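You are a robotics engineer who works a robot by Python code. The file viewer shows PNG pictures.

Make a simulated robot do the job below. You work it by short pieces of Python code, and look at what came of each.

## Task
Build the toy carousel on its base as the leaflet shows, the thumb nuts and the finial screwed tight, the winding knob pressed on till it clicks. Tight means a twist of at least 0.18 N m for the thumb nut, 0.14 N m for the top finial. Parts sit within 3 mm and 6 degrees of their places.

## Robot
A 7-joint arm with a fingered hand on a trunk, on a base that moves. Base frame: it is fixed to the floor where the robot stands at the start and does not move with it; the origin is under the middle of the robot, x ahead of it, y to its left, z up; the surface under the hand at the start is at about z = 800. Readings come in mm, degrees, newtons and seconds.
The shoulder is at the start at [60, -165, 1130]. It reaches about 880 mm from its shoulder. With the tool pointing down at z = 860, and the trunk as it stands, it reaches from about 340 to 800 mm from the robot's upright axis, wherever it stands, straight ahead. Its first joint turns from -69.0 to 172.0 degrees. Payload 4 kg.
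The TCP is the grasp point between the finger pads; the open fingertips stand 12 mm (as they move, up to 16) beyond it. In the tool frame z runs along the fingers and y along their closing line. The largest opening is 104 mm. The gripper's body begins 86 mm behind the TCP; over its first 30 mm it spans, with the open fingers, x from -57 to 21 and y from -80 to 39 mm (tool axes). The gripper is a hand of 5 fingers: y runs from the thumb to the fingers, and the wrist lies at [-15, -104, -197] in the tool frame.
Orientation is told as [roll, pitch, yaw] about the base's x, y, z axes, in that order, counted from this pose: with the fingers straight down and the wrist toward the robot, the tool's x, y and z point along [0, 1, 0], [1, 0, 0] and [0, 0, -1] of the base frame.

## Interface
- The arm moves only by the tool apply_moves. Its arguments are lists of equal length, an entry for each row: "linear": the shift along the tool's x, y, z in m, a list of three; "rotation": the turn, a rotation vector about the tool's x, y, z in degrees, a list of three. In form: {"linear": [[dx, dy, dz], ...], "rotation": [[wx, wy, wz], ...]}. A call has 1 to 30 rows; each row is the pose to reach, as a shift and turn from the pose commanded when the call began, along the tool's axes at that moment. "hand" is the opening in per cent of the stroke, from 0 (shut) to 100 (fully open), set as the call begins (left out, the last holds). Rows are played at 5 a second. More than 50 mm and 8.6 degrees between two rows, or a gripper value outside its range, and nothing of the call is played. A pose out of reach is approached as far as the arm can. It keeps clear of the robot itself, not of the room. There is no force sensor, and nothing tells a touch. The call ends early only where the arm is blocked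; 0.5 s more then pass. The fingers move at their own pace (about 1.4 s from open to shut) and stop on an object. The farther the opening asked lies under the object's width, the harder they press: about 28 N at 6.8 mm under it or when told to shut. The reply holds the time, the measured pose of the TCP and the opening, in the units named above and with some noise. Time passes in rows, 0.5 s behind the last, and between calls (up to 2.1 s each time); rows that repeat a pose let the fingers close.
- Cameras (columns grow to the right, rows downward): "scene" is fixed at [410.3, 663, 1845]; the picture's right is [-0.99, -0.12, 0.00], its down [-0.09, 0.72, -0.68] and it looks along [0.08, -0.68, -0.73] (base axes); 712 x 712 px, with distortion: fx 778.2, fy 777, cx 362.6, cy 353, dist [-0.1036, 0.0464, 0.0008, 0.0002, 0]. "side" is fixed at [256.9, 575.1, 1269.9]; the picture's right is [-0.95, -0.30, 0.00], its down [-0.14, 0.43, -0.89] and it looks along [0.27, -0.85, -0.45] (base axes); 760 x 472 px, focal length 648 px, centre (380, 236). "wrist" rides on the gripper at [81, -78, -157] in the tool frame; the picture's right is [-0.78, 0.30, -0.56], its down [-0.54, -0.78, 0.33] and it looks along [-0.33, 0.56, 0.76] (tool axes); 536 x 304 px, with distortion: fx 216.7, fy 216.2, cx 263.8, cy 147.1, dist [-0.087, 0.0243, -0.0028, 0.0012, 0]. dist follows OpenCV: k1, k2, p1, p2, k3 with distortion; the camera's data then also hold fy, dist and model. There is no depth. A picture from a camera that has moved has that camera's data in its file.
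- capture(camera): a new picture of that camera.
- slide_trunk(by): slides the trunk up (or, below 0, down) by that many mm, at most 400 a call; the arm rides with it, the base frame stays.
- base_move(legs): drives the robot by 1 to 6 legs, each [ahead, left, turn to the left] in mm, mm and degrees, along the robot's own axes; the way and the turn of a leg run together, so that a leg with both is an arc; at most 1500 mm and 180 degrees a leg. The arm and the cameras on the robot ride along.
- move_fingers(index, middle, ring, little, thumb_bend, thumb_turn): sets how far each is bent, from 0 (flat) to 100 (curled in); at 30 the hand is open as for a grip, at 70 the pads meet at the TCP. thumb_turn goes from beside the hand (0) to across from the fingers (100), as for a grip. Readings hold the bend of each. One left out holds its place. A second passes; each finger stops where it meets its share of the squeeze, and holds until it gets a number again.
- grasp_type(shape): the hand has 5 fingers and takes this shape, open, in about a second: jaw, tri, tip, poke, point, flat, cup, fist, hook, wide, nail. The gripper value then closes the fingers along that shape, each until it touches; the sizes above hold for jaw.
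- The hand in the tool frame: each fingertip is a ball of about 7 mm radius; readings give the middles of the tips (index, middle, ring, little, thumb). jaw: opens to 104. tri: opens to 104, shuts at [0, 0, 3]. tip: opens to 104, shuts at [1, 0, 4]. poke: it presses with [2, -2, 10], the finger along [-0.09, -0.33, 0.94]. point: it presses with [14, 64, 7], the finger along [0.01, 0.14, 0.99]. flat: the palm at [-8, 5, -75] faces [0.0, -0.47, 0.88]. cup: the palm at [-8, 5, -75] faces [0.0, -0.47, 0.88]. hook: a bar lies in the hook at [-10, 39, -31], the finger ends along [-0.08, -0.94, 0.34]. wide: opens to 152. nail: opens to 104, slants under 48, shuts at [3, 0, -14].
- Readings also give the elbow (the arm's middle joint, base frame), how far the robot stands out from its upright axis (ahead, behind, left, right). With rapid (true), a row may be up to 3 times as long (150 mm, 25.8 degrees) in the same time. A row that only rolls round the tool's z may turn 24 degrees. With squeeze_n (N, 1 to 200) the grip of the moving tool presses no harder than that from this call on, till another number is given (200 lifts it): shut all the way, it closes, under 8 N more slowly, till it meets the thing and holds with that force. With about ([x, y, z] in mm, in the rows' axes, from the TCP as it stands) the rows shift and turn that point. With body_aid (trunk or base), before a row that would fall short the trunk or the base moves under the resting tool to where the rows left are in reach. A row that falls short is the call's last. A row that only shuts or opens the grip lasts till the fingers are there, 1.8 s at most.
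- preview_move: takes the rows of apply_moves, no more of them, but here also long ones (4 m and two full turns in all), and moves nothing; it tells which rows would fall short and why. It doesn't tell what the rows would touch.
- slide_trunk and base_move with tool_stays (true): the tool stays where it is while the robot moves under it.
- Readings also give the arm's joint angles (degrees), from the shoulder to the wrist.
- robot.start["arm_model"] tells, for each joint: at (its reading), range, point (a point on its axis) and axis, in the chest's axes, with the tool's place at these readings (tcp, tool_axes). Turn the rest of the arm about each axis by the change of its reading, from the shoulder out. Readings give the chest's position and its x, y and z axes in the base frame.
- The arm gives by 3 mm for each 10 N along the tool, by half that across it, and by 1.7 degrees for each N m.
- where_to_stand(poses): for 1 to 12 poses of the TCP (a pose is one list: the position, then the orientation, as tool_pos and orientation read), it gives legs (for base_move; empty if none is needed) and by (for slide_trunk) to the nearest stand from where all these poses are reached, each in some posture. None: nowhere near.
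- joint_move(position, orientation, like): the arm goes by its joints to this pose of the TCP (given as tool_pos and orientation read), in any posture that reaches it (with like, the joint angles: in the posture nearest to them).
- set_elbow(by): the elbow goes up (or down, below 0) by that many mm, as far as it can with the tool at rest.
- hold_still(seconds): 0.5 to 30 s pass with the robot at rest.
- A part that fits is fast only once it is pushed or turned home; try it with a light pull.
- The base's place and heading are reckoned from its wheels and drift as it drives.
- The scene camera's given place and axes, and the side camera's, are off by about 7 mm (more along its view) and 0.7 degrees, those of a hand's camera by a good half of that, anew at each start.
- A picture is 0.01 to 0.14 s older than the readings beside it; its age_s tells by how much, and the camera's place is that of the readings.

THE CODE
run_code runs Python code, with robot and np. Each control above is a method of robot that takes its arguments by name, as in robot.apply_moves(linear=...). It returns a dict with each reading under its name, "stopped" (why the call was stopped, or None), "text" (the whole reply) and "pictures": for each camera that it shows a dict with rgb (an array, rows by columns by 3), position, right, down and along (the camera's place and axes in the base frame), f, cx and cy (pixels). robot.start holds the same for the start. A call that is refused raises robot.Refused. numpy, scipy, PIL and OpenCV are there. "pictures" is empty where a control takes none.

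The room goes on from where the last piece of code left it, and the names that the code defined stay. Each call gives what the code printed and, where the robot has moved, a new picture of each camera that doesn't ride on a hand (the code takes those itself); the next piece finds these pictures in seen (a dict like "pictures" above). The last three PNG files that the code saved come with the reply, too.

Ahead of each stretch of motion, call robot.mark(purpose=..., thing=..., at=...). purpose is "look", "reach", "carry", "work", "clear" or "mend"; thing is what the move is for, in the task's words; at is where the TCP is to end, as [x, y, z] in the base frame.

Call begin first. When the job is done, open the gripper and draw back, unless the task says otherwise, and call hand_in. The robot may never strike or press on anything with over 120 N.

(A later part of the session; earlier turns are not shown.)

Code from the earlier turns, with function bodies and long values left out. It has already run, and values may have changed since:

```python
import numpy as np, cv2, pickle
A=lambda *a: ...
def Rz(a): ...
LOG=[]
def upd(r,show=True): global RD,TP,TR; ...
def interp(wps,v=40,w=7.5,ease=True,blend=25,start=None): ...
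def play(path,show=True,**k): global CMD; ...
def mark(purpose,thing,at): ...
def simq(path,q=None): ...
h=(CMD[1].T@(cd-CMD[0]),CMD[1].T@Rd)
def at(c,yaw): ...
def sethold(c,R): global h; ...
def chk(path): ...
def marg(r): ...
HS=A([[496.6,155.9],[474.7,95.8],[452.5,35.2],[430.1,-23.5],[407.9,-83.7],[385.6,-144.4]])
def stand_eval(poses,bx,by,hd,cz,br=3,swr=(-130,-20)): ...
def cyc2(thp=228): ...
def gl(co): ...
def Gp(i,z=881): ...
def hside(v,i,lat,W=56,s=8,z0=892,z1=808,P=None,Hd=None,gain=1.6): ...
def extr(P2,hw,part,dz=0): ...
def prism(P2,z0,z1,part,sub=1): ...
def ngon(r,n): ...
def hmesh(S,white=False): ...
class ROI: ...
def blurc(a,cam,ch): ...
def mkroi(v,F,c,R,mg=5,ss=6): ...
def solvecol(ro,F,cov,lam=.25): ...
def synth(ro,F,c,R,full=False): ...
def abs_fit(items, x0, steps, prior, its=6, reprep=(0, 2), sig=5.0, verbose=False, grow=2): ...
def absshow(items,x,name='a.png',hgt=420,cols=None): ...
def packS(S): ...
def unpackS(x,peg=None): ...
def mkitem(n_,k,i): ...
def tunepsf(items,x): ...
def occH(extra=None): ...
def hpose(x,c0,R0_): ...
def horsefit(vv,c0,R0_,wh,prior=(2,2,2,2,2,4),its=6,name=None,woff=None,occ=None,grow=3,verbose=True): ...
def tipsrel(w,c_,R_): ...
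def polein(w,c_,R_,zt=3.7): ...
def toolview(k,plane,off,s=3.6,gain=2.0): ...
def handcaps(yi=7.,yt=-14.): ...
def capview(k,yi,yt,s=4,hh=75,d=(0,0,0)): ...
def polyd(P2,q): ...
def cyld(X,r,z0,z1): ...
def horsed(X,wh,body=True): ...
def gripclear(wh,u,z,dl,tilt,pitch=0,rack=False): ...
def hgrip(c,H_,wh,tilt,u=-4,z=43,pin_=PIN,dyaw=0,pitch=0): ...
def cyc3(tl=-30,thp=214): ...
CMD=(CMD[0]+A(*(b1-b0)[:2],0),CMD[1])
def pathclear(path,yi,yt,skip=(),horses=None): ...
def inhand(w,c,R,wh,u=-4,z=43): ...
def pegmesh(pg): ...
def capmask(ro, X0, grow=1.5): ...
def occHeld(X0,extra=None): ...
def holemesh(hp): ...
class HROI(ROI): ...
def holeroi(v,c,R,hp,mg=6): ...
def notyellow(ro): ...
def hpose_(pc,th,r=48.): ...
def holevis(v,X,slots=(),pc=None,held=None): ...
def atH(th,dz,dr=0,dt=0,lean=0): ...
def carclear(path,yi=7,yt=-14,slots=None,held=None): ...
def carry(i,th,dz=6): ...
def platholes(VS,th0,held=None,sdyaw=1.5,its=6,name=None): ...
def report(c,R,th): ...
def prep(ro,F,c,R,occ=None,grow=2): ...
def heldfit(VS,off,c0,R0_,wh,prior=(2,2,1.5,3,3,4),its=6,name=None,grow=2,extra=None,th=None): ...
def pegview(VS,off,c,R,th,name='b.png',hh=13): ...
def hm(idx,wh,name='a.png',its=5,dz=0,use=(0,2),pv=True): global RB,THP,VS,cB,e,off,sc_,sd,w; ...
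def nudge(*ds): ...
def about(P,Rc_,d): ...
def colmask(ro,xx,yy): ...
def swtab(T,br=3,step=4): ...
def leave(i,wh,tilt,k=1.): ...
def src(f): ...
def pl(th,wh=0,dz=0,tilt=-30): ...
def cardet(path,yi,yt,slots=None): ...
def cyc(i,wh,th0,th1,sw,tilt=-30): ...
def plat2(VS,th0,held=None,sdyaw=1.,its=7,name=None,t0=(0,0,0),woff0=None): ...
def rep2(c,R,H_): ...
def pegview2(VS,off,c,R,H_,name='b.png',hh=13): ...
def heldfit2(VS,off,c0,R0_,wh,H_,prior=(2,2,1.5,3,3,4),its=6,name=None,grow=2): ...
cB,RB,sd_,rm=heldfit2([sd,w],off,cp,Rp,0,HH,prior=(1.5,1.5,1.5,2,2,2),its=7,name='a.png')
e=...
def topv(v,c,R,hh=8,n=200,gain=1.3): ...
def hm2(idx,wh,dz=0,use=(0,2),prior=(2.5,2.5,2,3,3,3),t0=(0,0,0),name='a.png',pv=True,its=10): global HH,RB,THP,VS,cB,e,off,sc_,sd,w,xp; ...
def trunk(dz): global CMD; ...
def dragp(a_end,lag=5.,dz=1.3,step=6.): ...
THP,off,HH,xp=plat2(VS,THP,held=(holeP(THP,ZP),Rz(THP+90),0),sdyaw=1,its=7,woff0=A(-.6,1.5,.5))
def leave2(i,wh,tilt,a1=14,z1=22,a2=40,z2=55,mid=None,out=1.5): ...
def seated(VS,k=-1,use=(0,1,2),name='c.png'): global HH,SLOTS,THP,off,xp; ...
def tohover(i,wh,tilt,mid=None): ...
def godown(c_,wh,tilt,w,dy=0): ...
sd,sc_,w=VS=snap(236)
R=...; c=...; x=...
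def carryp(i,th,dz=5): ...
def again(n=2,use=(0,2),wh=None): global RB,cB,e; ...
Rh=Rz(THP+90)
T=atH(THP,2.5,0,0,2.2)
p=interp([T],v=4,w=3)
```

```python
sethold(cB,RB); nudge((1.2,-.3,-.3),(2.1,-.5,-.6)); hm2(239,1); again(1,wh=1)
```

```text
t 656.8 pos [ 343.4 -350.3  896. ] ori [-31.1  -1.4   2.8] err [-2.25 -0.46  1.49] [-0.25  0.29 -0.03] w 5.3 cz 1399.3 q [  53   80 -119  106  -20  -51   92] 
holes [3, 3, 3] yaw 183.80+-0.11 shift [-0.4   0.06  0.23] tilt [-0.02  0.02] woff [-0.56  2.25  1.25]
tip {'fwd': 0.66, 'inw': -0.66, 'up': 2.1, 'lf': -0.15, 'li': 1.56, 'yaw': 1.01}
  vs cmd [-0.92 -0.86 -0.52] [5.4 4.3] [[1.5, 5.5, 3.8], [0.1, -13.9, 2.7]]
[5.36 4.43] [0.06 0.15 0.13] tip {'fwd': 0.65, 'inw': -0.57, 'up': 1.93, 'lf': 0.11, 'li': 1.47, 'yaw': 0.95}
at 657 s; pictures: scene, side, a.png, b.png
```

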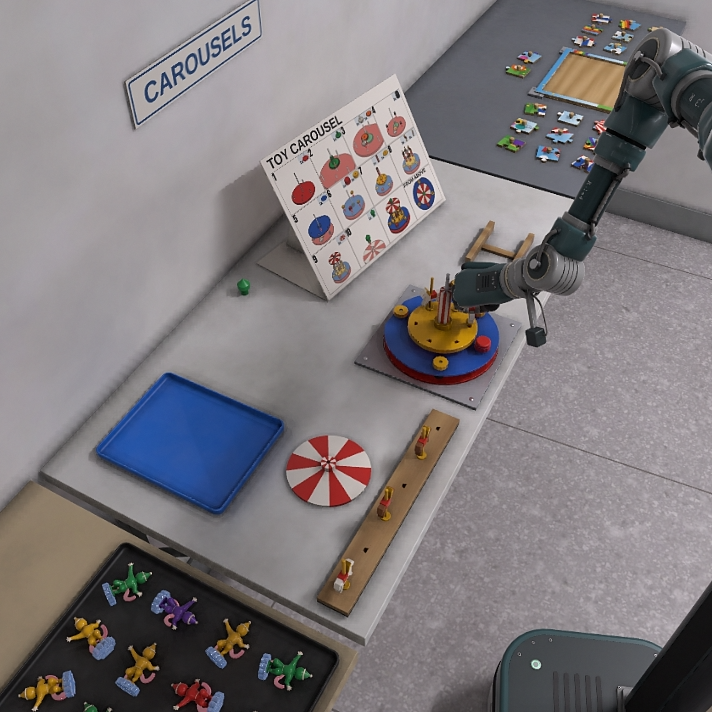

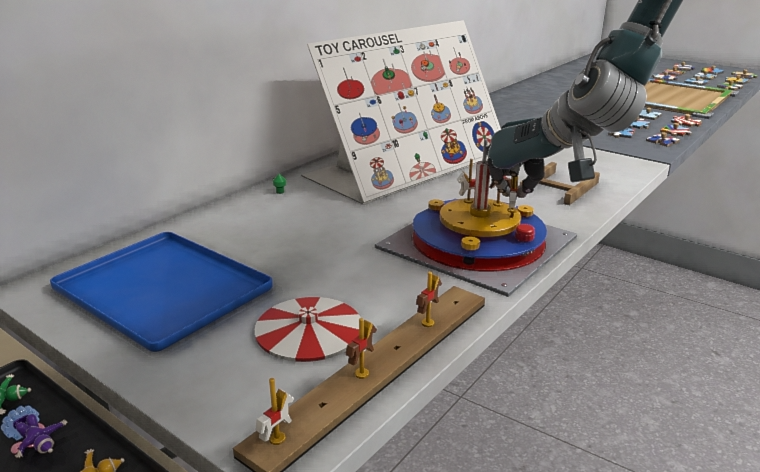

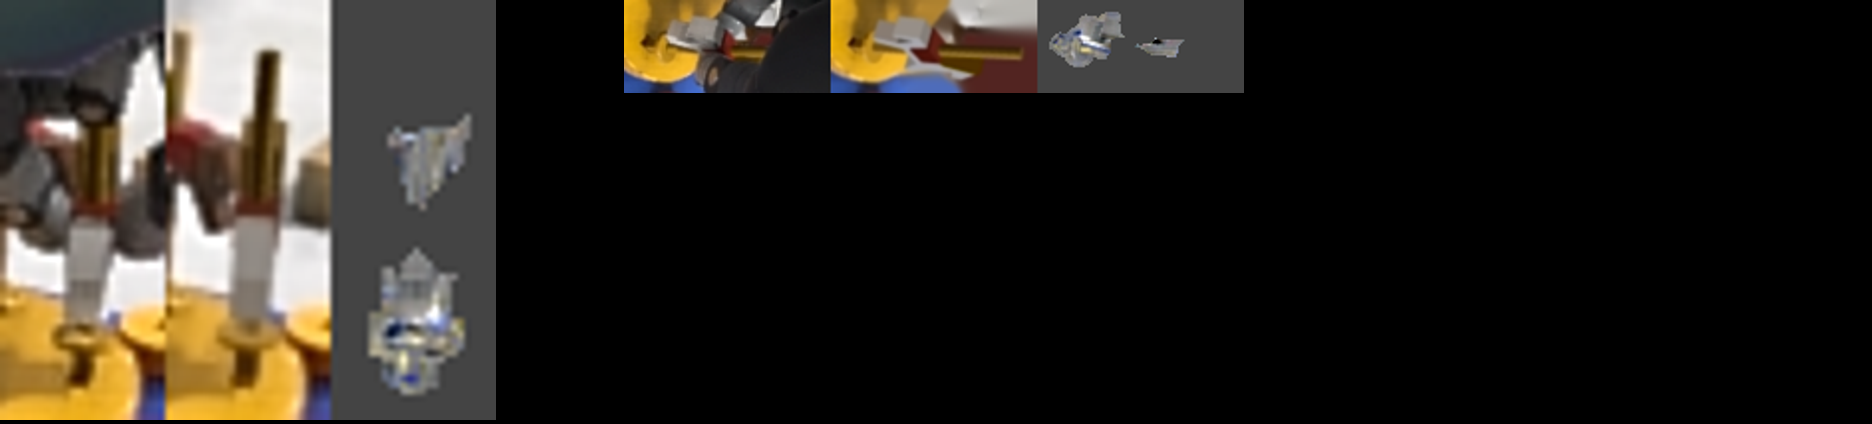

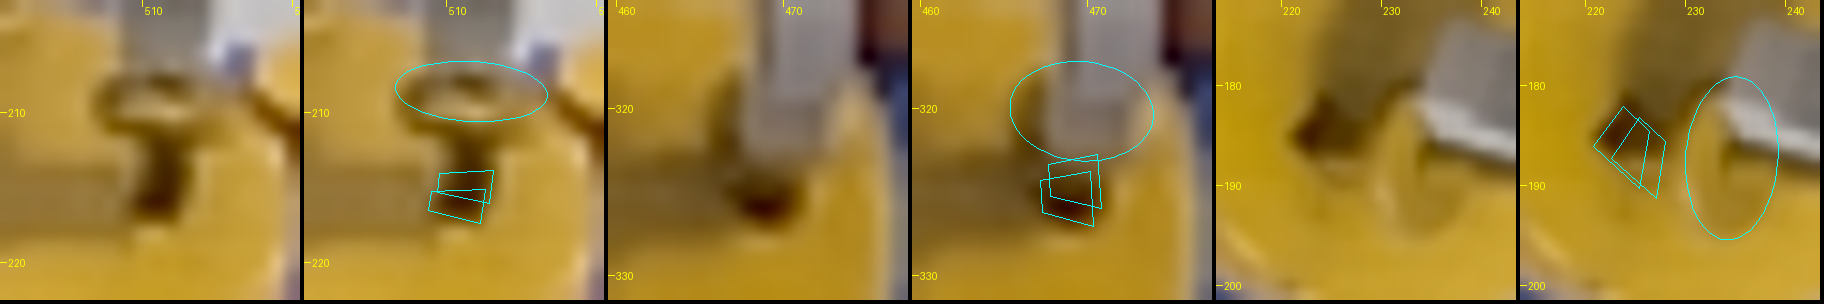

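```python
sethold(cB,RB); nudge((-.3,.7,0)); hm2(240,1)
if abs(e['fwd']-.3)<.6 and -.25<e['inw']<.6:
    sethold(cB,RB); mark('work','white horse',CMD[0]+A(0,0,-10.5)); trunk(-(e['up']+2.5)); hm2(241,1)
```

```text
t 657.2 pos [ 343.1 -351.8  895.9] ori [-31.1  -1.4   2.7] err [-3.23 -2.31  1.39] [-0.25  0.29 -0.13] w 5.3 cz 1399.3 q [  54   80 -119  106  -20  -51   92] 
holes [3, 3, 3] yaw 183.93+-0.10 shift [-0.36 -0.04  0.1 ] tilt [-0.17 -0.06] woff [0.52 1.87 0.73]
tip {'fwd': 1.51, 'inw': -0.17, 'up': 2.03, 'lf': -0.49, 'li': 1.42, 'yaw': 0.87}
  vs cmd [-0.21 -1.32 -0.16] [6.  4.6] [[1.5, 5.5, 3.8], [0.1, -13.9, 2.7]]
at 657 s; pictures: scene, side, a.png, b.png
```

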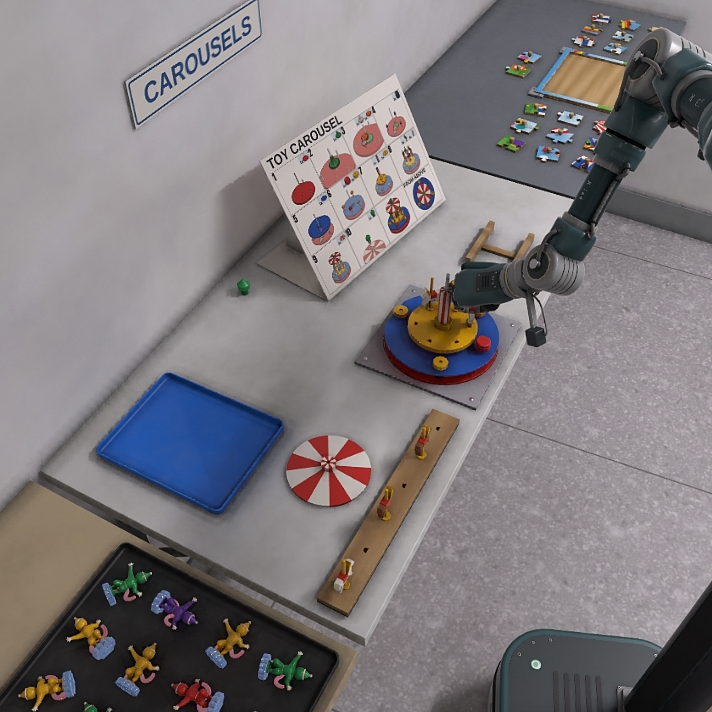

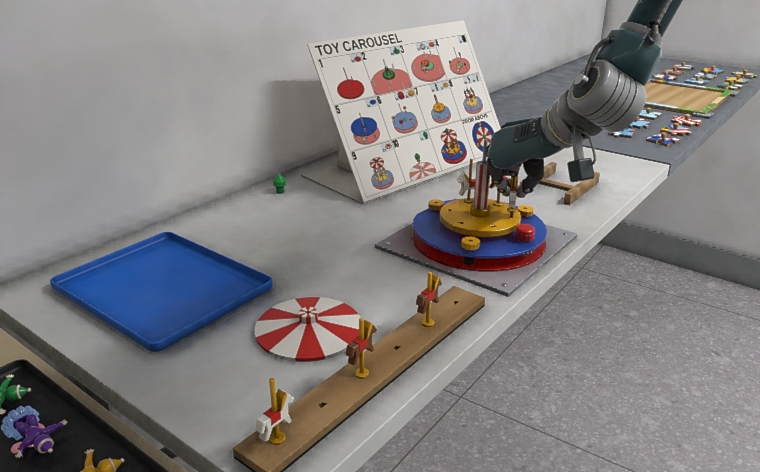

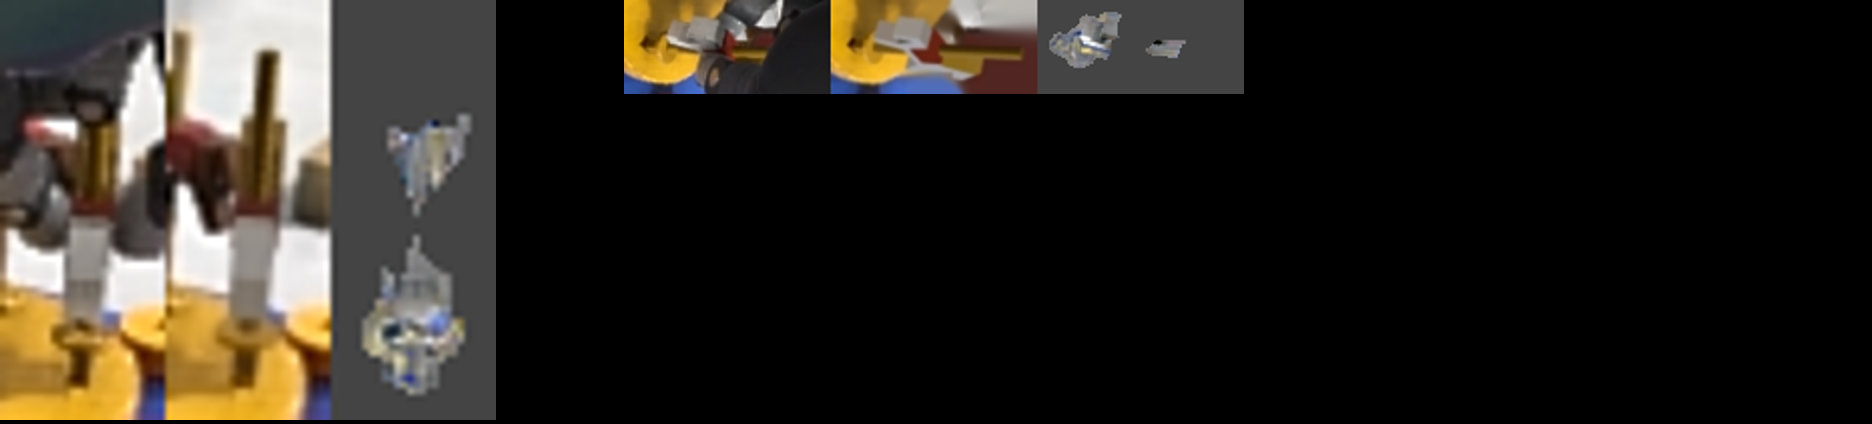

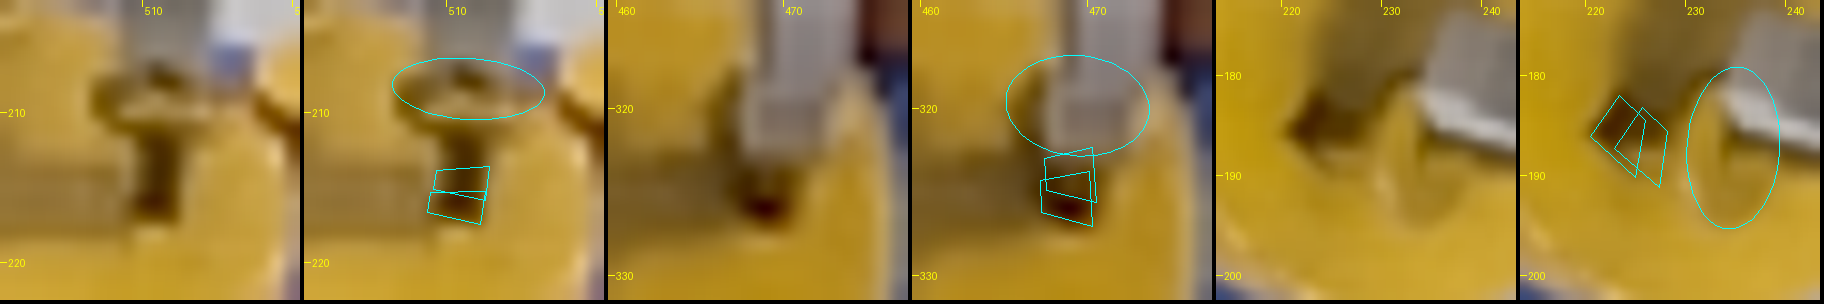

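```python
def tryin(idx,wh,d,nm):
    sethold(cB,RB); nudge(d); hm2(idx,wh)
    if abs(e['fwd']-.3)<.65 and -.3<e['inw']<.6:
        sethold(cB,RB); mark('work',nm,CMD[0]+A(0,0,-10.5)); trunk(-(e['up']+2.5)); hm2(idx+1,wh)
tryin(241,1,(-.9,.1,0),'white horse')
```

```text
t 657.9 pos [ 345.1 -350.8  895.9] ori [-31.1  -1.4   2.8] err [-1.27 -2.21  1.39] [-0.25  0.29 -0.03] w 5.3 cz 1399.3 q [  53   80 -119  106  -20  -51   92] 
holes [3, 3, 3] yaw 183.71+-0.11 shift [-0.39  0.02  0.11] tilt [-0.11  0.01] woff [-0.76  1.3   1.64]
tip {'fwd': -0.24, 'inw': 1.27, 'up': 1.61, 'lf': -1.1, 'li': 1.07, 'yaw': 1.2}
  vs cmd [ 1.19  1.28 -0.35] [5.9 4.7] [[1.5, 5.5, 3.8], [0.1, -13.9, 2.7]]
at 658 s; pictures: scene, side, a.png, b.png
```

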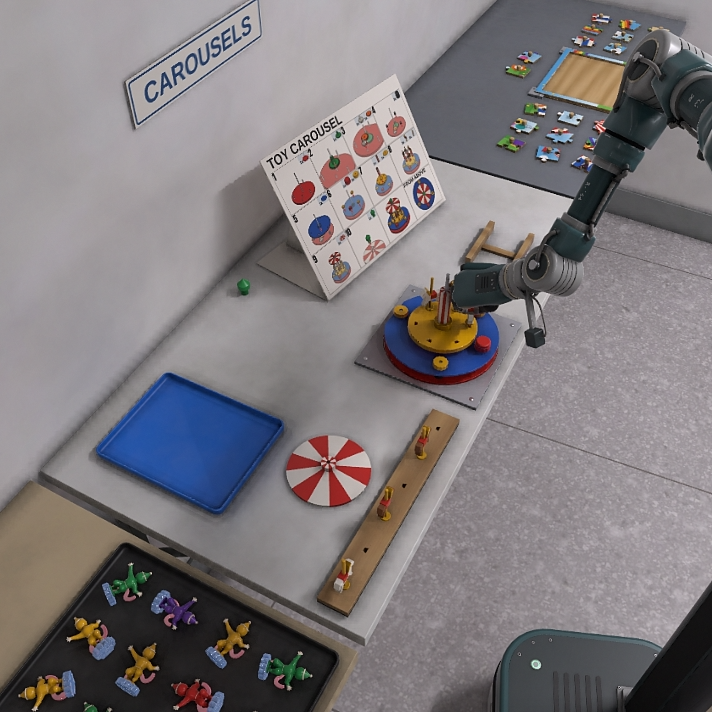

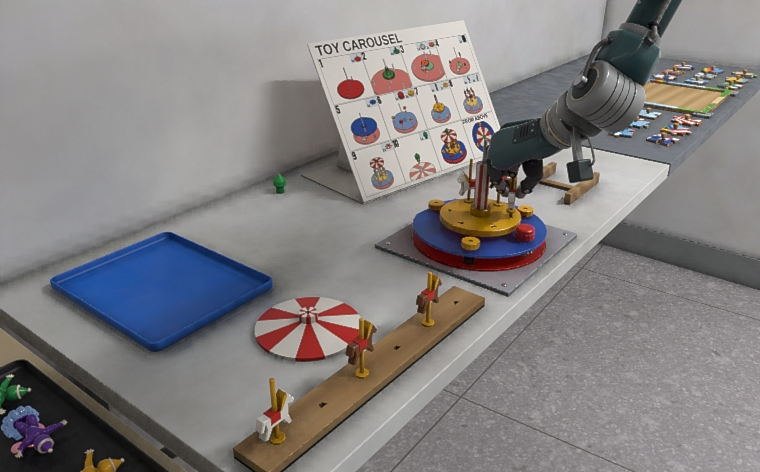

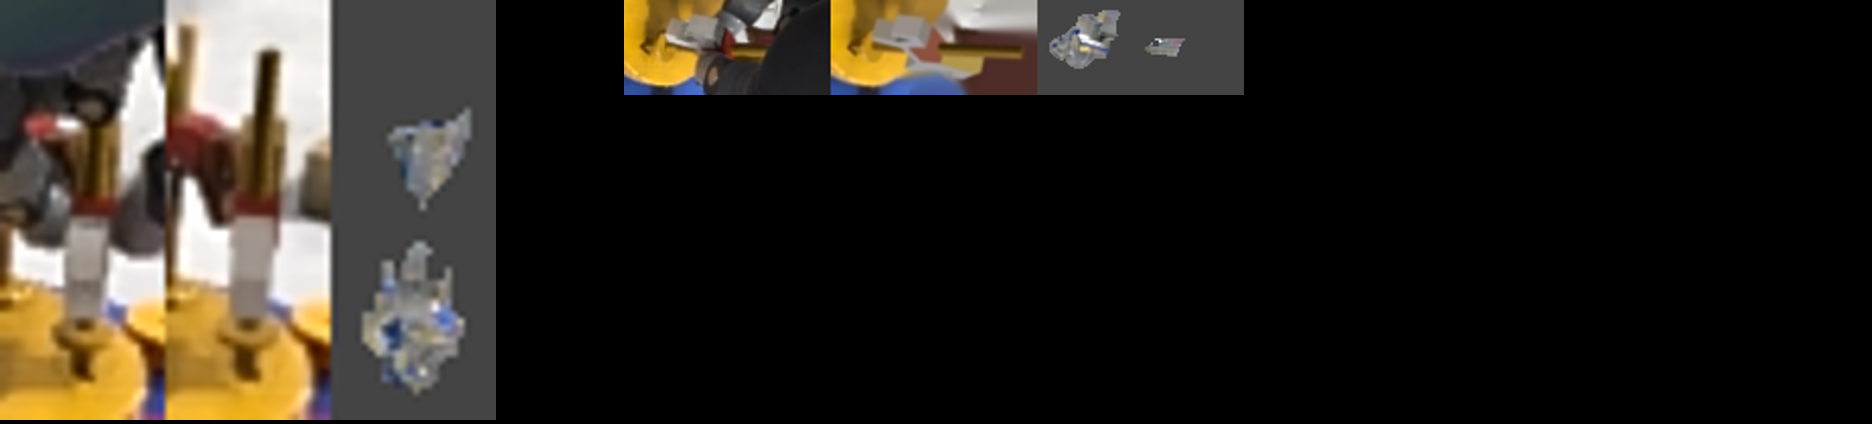

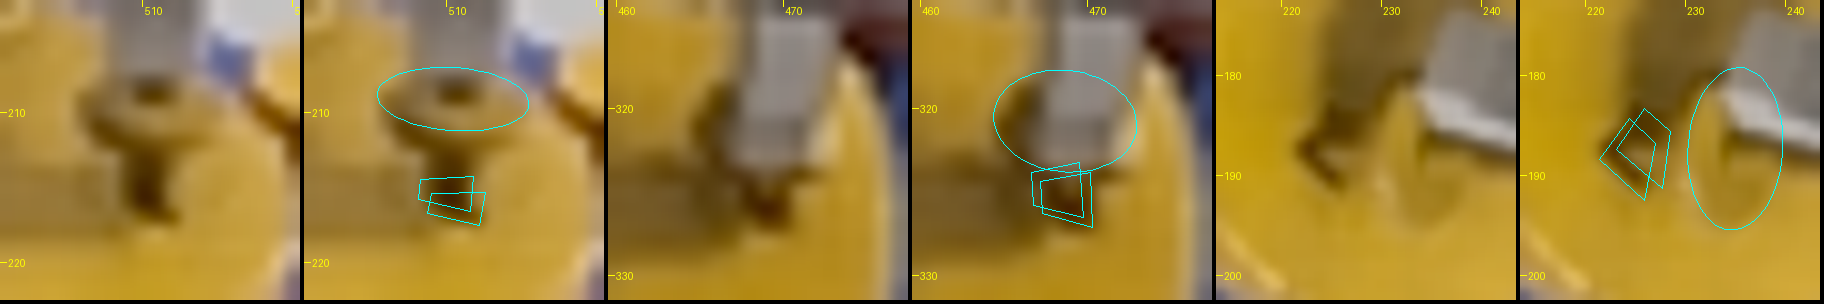

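```python
print([ (np.round(l[0],1) if not isinstance(l,dict) else (l['t'],l['joint angles'],l['chest position'])) for l in LOG[-5:]])
r=robot.hold_still(seconds=1.0); upd(r); hm2(242,1); print(RD['joint angles'],RD['chest position'])
```

```text
[(655.1, [55.0, 80.8, -118.8, 107.2, -15.7, -51.4, 88.4], [-0.9, 113.4, 1399.3]), (656.1, [53.7, 80.2, -118.9, 106.6, -19.5, -51.7, 91.9], [-1.0, 113.3, 1399.3]), (656.8, [53.4, 80.3, -118.8, 106.1, -19.9, -51.3, 92.3], [-1.1, 113.3, 1399.3]), (657.2, [53.5, 80.3, -118.8, 106.1, -19.8, -51.2, 92.3], [-1.1, 113.3, 1399.3]), (657.9, [53.4, 80.0, -118.7, 106.0, -19.7, -51.4, 92.3], [-1.1, 113.4, 1399.3])]
t 658.9 pos [ 344.8 -350.9  896. ] ori [-31.1  -1.4   2.8] err [-1.57 -2.31  1.49] [-0.25  0.29 -0.03] w 5.6 cz 1399.3 q [  53   80 -119  106  -20  -51   92] 
holes [3, 3, 3] yaw 183.67+-0.11 shift [-0.39  0.04  0.19] tilt [0.01 0.02] woff [-0.5   1.42  1.24]
tip {'fwd': -0.09, 'inw': 0.94, 'up': 1.4, 'lf': 0.47, 'li': 2.36, 'yaw': 2.75}
  vs cmd [ 1.1   0.94 -0.39] [5.6 5.3] [[1.9, 6.7, 4.1], [0.1, -13.9, 2.7]]
[53.4, 80.1, -118.7, 106.1, -19.7, -51.4, 92.2] [-1.1, 113.3, 1399.3]
at 659 s; pictures: scene, side, a.png, b.png
```

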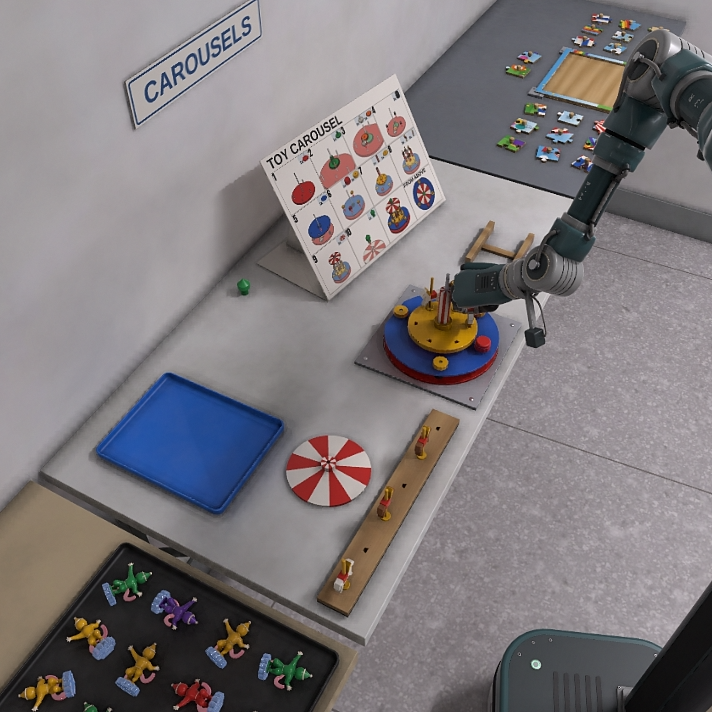

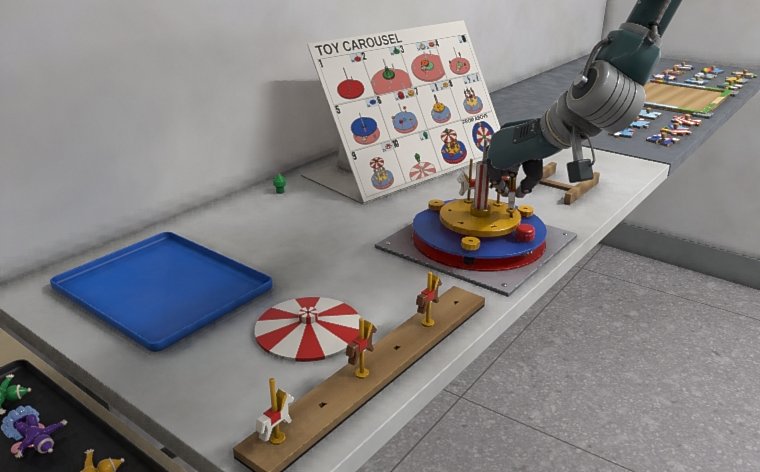

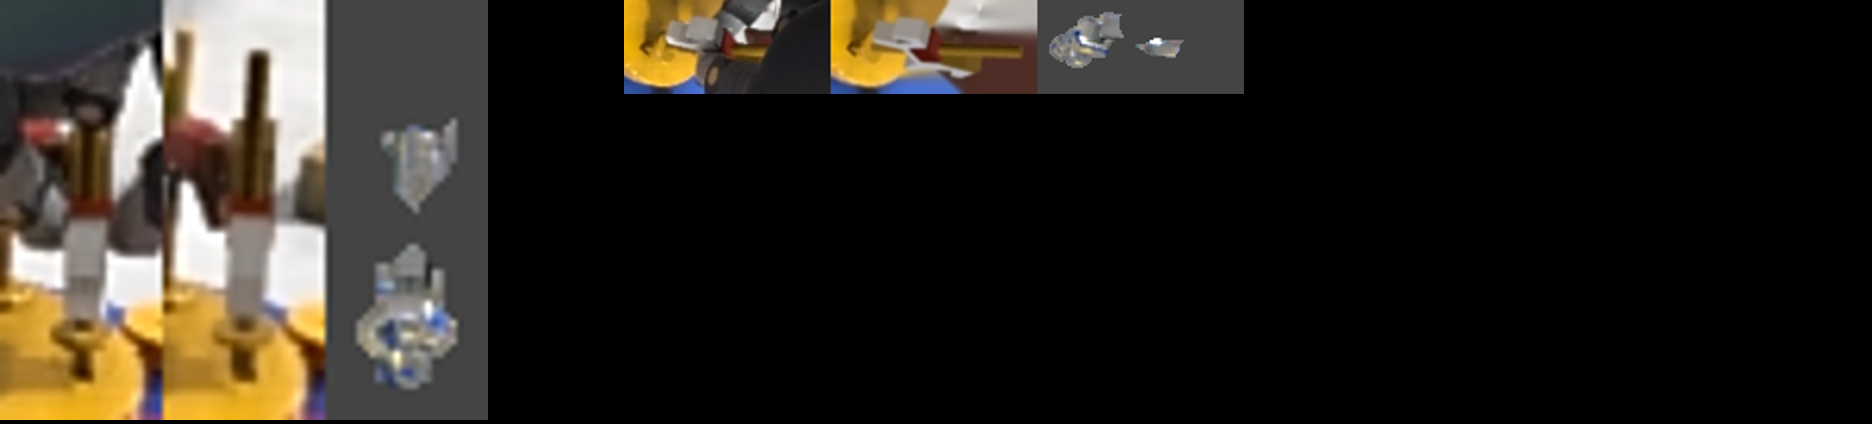

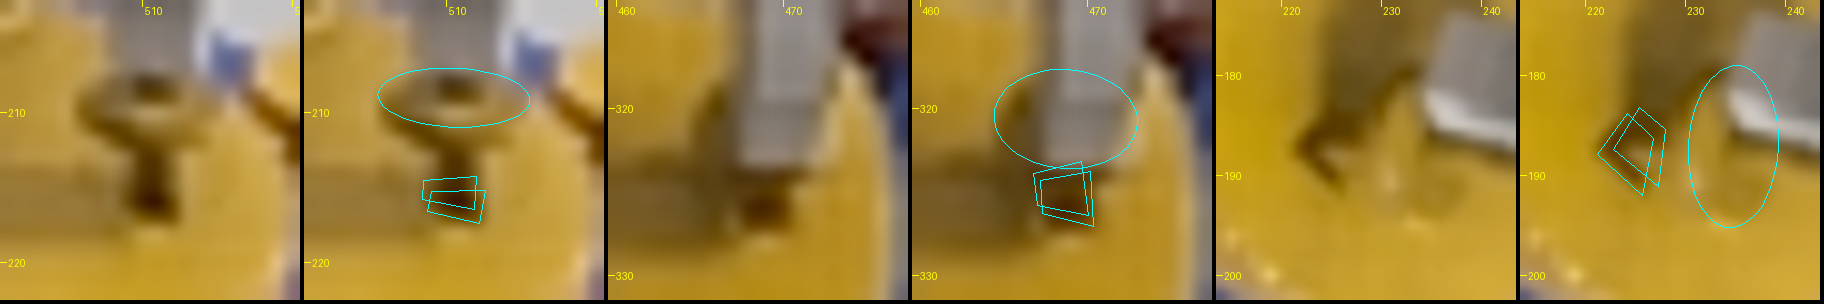

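```python
tryin(243,1,(.1,-.25,0),'white horse'); print(RD['joint angles'])
```

```text
t 659.1 pos [ 344.8 -350.9  896. ] ori [-31.1  -1.4   2.8] err [-1.32 -2.19  1.49] [-0.25  0.29 -0.03] w 5.6 cz 1399.3 q [  53   80 -119  106  -20  -51   92] 
holes [3, 3, 3] yaw 183.73+-0.12 shift [-0.37 -0.    0.21] tilt [-0.01  0.13] woff [-0.79  1.51  1.48]
tip {'fwd': -0.31, 'inw': 0.96, 'up': 1.63, 'lf': 0.05, 'li': 2.28, 'yaw': 3.28}
  vs cmd [0.26 0.33 0.24] [5.7 5. ] [[1.9, 6.7, 4.1], [0.1, -13.9, 2.7]]
[53.4, 80.1, -118.7, 106.1, -19.7, -51.4, 92.2]
at 659 s; pictures: scene, side, a.png, b.png
```

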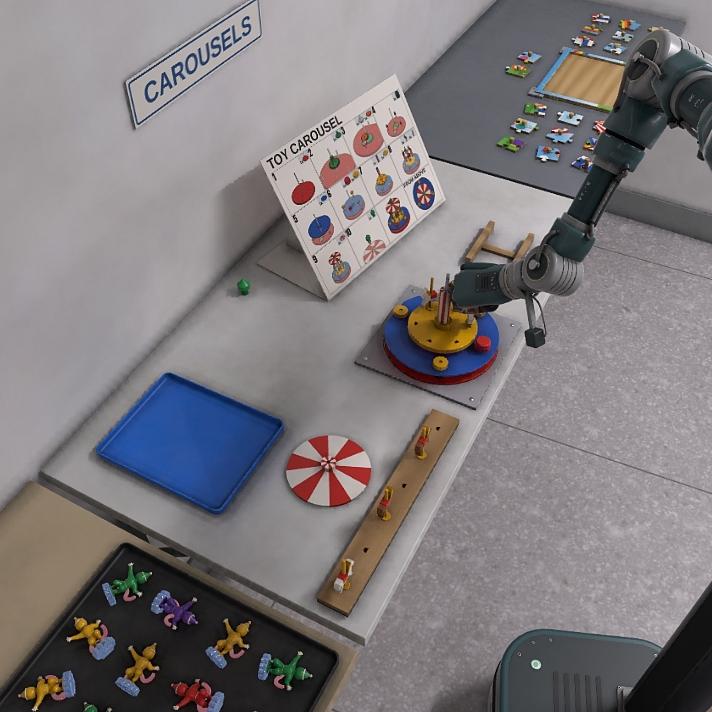

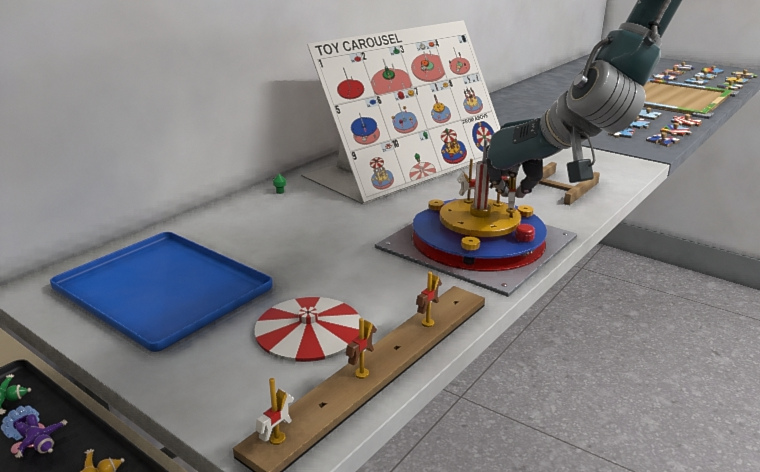

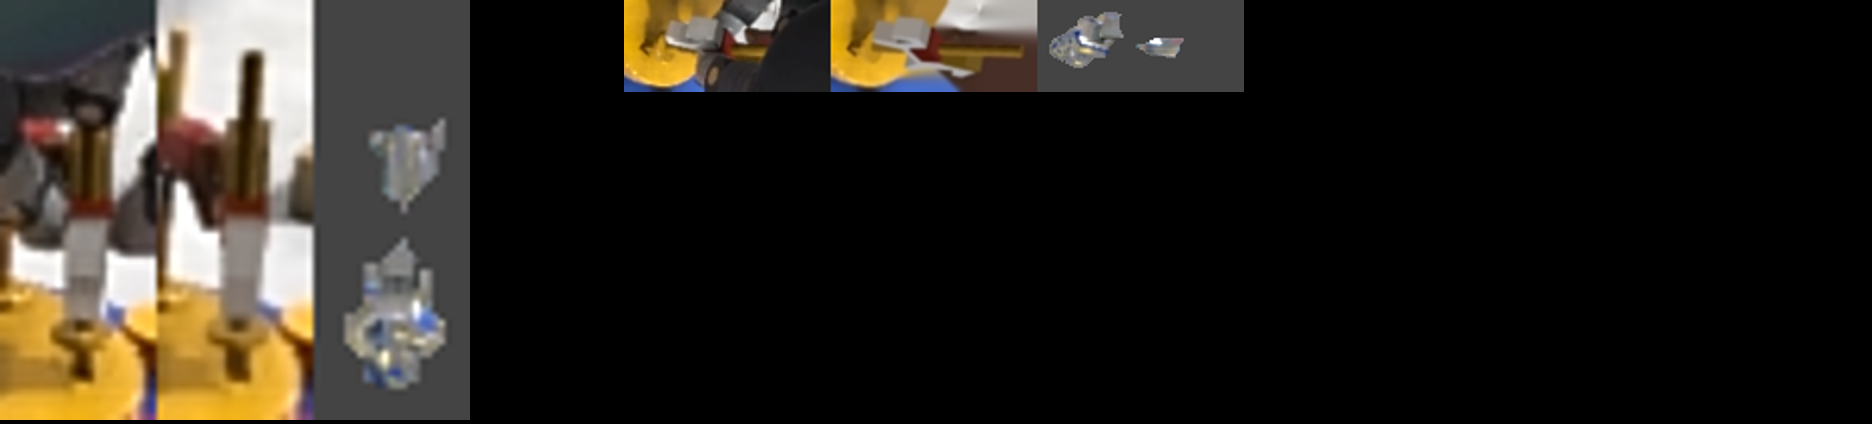

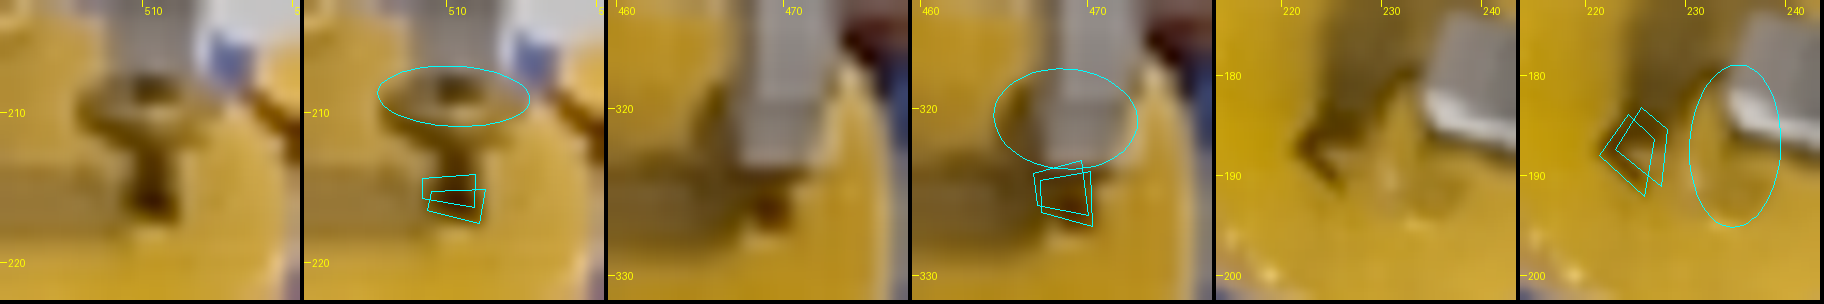

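```python
tryin(244,1,(.25,-.45,0),'white horse'); print(RD['joint angles'])
```

```text
t 659.4 pos [ 344.7 -351.   896.1] ori [-31.1  -1.4   2.8] err [-0.99 -2.02  1.59] [-0.25  0.29 -0.03] w 5.6 cz 1399.3 q [  53   80 -119  106  -20  -51   92] 
holes [3, 3, 3] yaw 183.77+-0.12 shift [-0.4  -0.03  0.16] tilt [-0.08  0.07] woff [-0.82  1.2   1.32]
tip {'fwd': -0.03, 'inw': 1.06, 'up': 1.69, 'lf': -0.3, 'li': 2.24, 'yaw': 3.55}
  vs cmd [ 0.5  -0.   -0.06] [5.4 5.1] [[1.9, 6.7, 4.1], [0.1, -13.9, 2.7]]
[53.4, 80.1, -118.7, 106.1, -19.7, -51.4, 92.2]
at 659 s; pictures: scene, side, a.png, b.png
```

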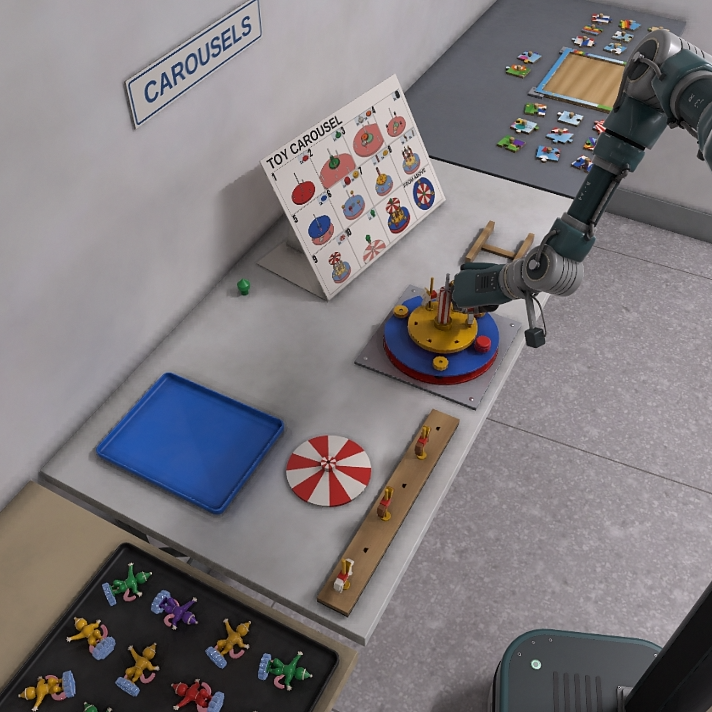

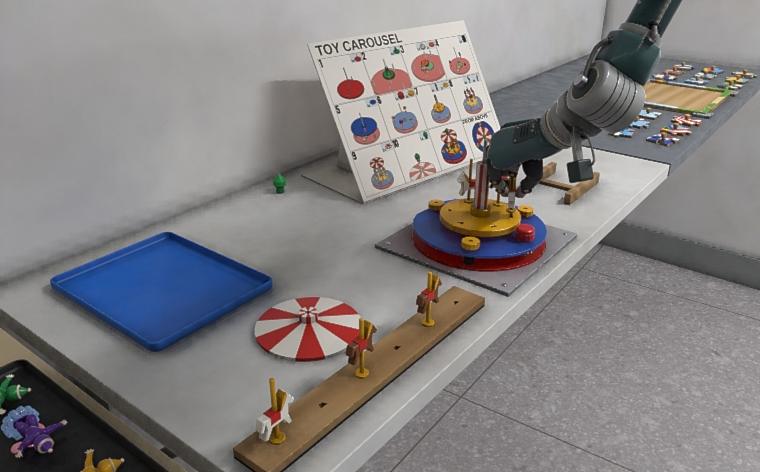

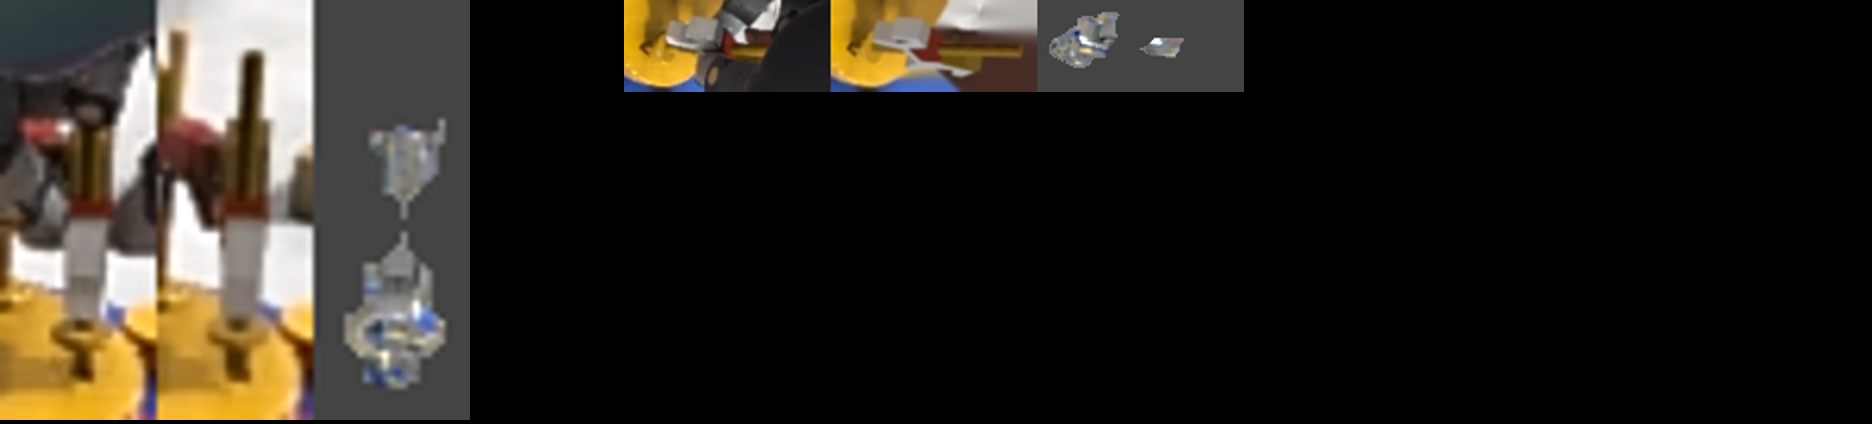

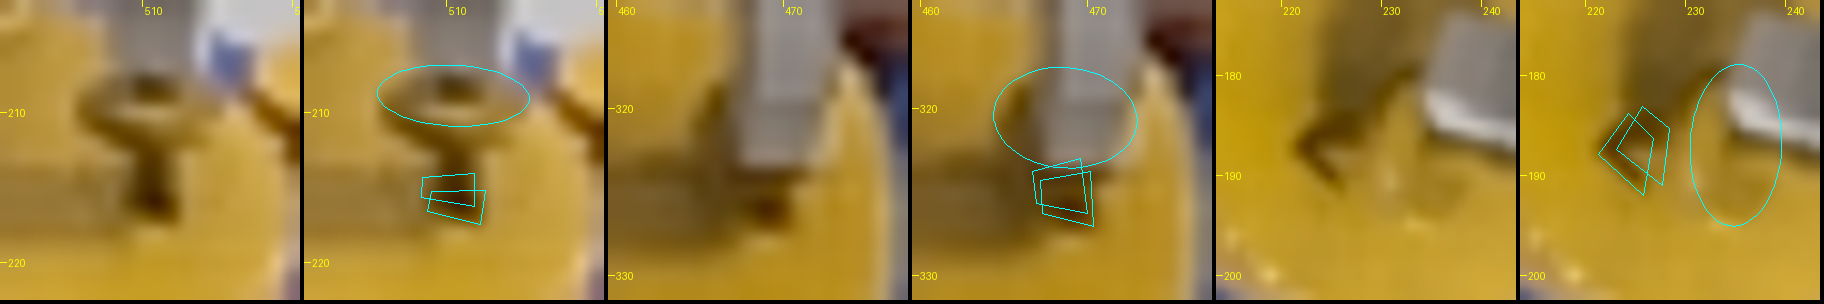

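```python
r=robot.hold_still(seconds=.5); upd(r); hm2(245,1); print(RD['joint angles'])
if abs(e['fwd']-.3)<.7 and -.3<e['inw']<.7:
    sethold(cB,RB); mark('work','white horse',CMD[0]+A(0,0,-10.5)); trunk(-(e['up']+2.5)); hm2(246,1)
```

```text
t 659.9 pos [ 344.6 -351.1  896.2] ori [-31.1  -1.4   2.8] err [-1.09 -2.12  1.69] [-0.25  0.29 -0.03] w 5.6 cz 1399.3 q [  53   80 -119  106  -20  -51   92] 
holes [3, 3, 3] yaw 183.70+-0.11 shift [-0.42  0.09  0.19] tilt [ 0.02 -0.05] woff [-1.16  1.73  1.67]
tip {'fwd': -0.08, 'inw': 0.77, 'up': 1.51, 'lf': 0.53, 'li': 2.18, 'yaw': 2.26}
  vs cmd [ 0.2   0.05 -0.12] [6.5 4.7] [[1.9, 6.7, 4.1], [0.1, -13.9, 2.7]]
[53.4, 80.1, -118.7, 106.1, -19.7, -51.4, 92.2]
at 660 s; pictures: scene, side, a.png, b.png
```

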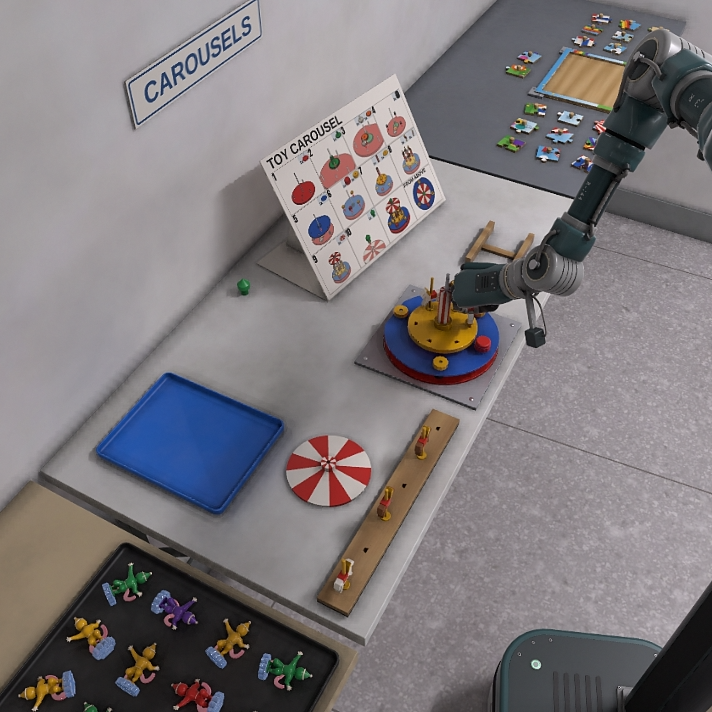

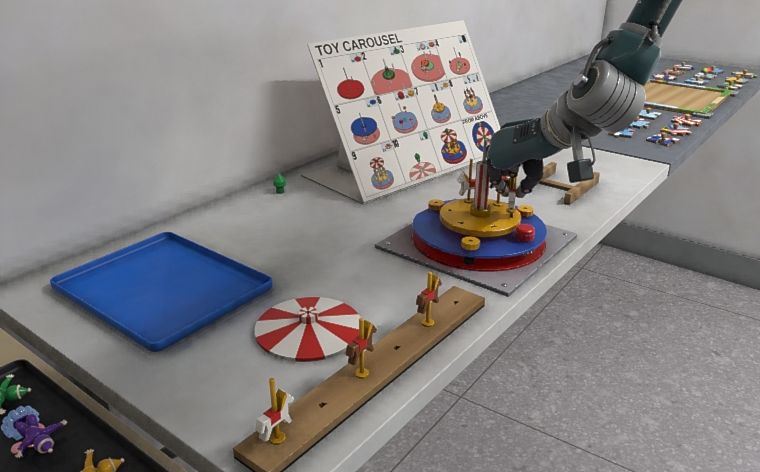

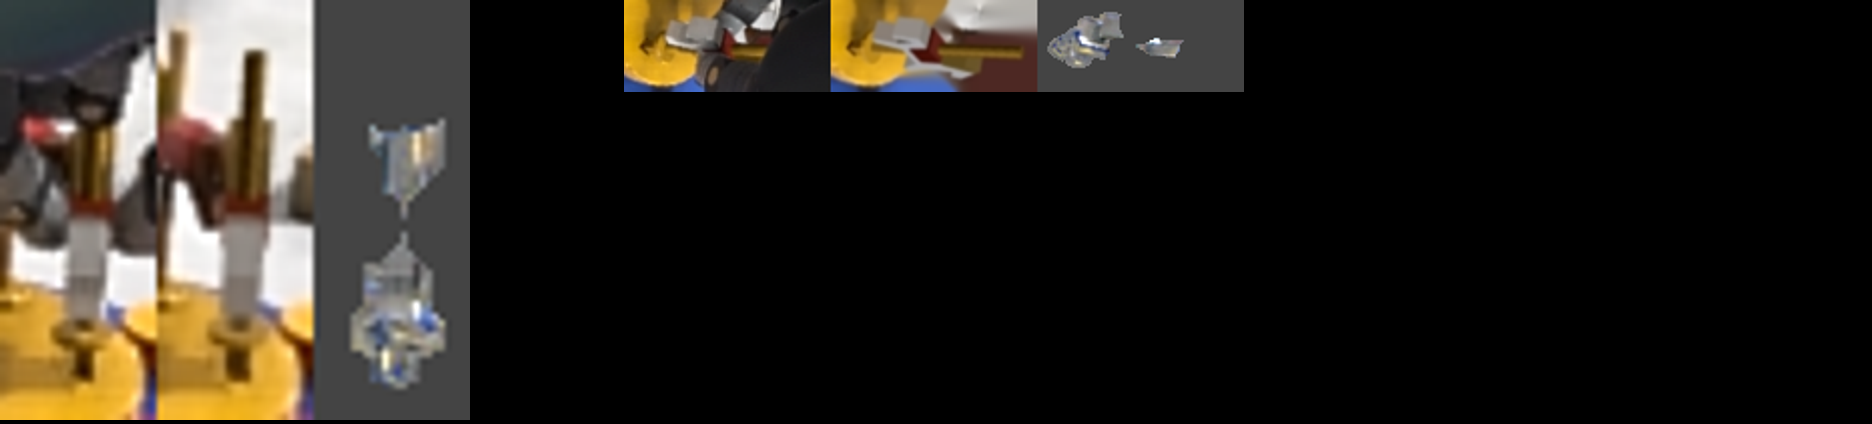

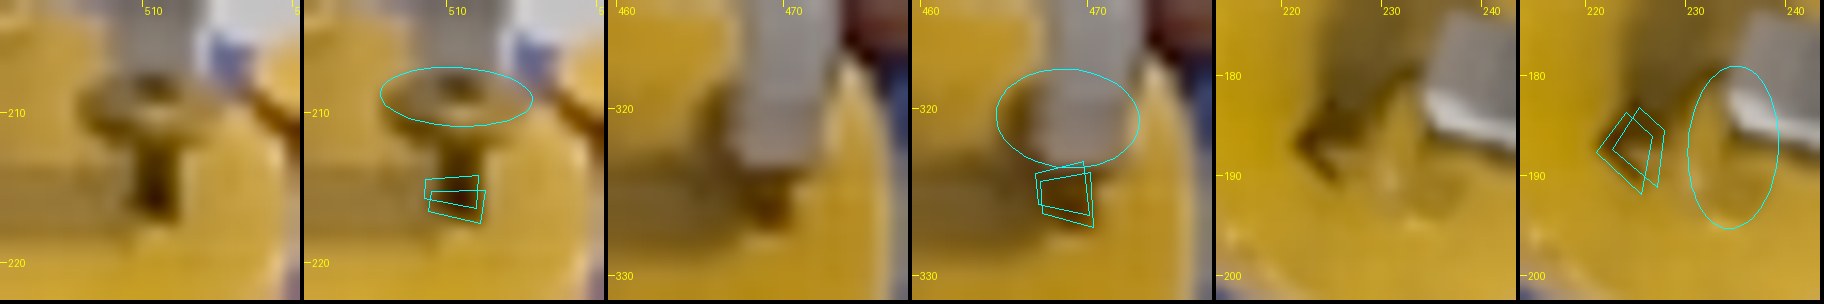

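```python
sethold(cB,RB); mark('work','white horse',CMD[0]+A(0,0,-10.3)); trunk(-3.8); hm2(246,1)
```

```text
t 660.8 pos [ 343.7 -349.6  890.8] ori [-31.1  -1.4   2.7] err [-1.99 -0.62  0.09] [-0.25  0.29 -0.13] w 6.2 cz 1395.2 q [  60   80 -126  106  -20  -52   94] 
holes [3, 3, 3] yaw 183.87+-0.12 shift [-0.49  0.02 -0.07] tilt [-0.43 -0.3 ] woff [-0.08  1.93  1.12]
tip {'fwd': 1.16, 'inw': 0.39, 'up': -2.22, 'lf': -0.83, 'li': 2.53, 'yaw': 1.18}
  vs cmd [-0.37 -1.29 -0.58] [6.9 4.8] [[1.9, 6.7, 4.1], [0.1, -13.9, 2.7]]
at 661 s; pictures: scene, side, a.png, b.png
```

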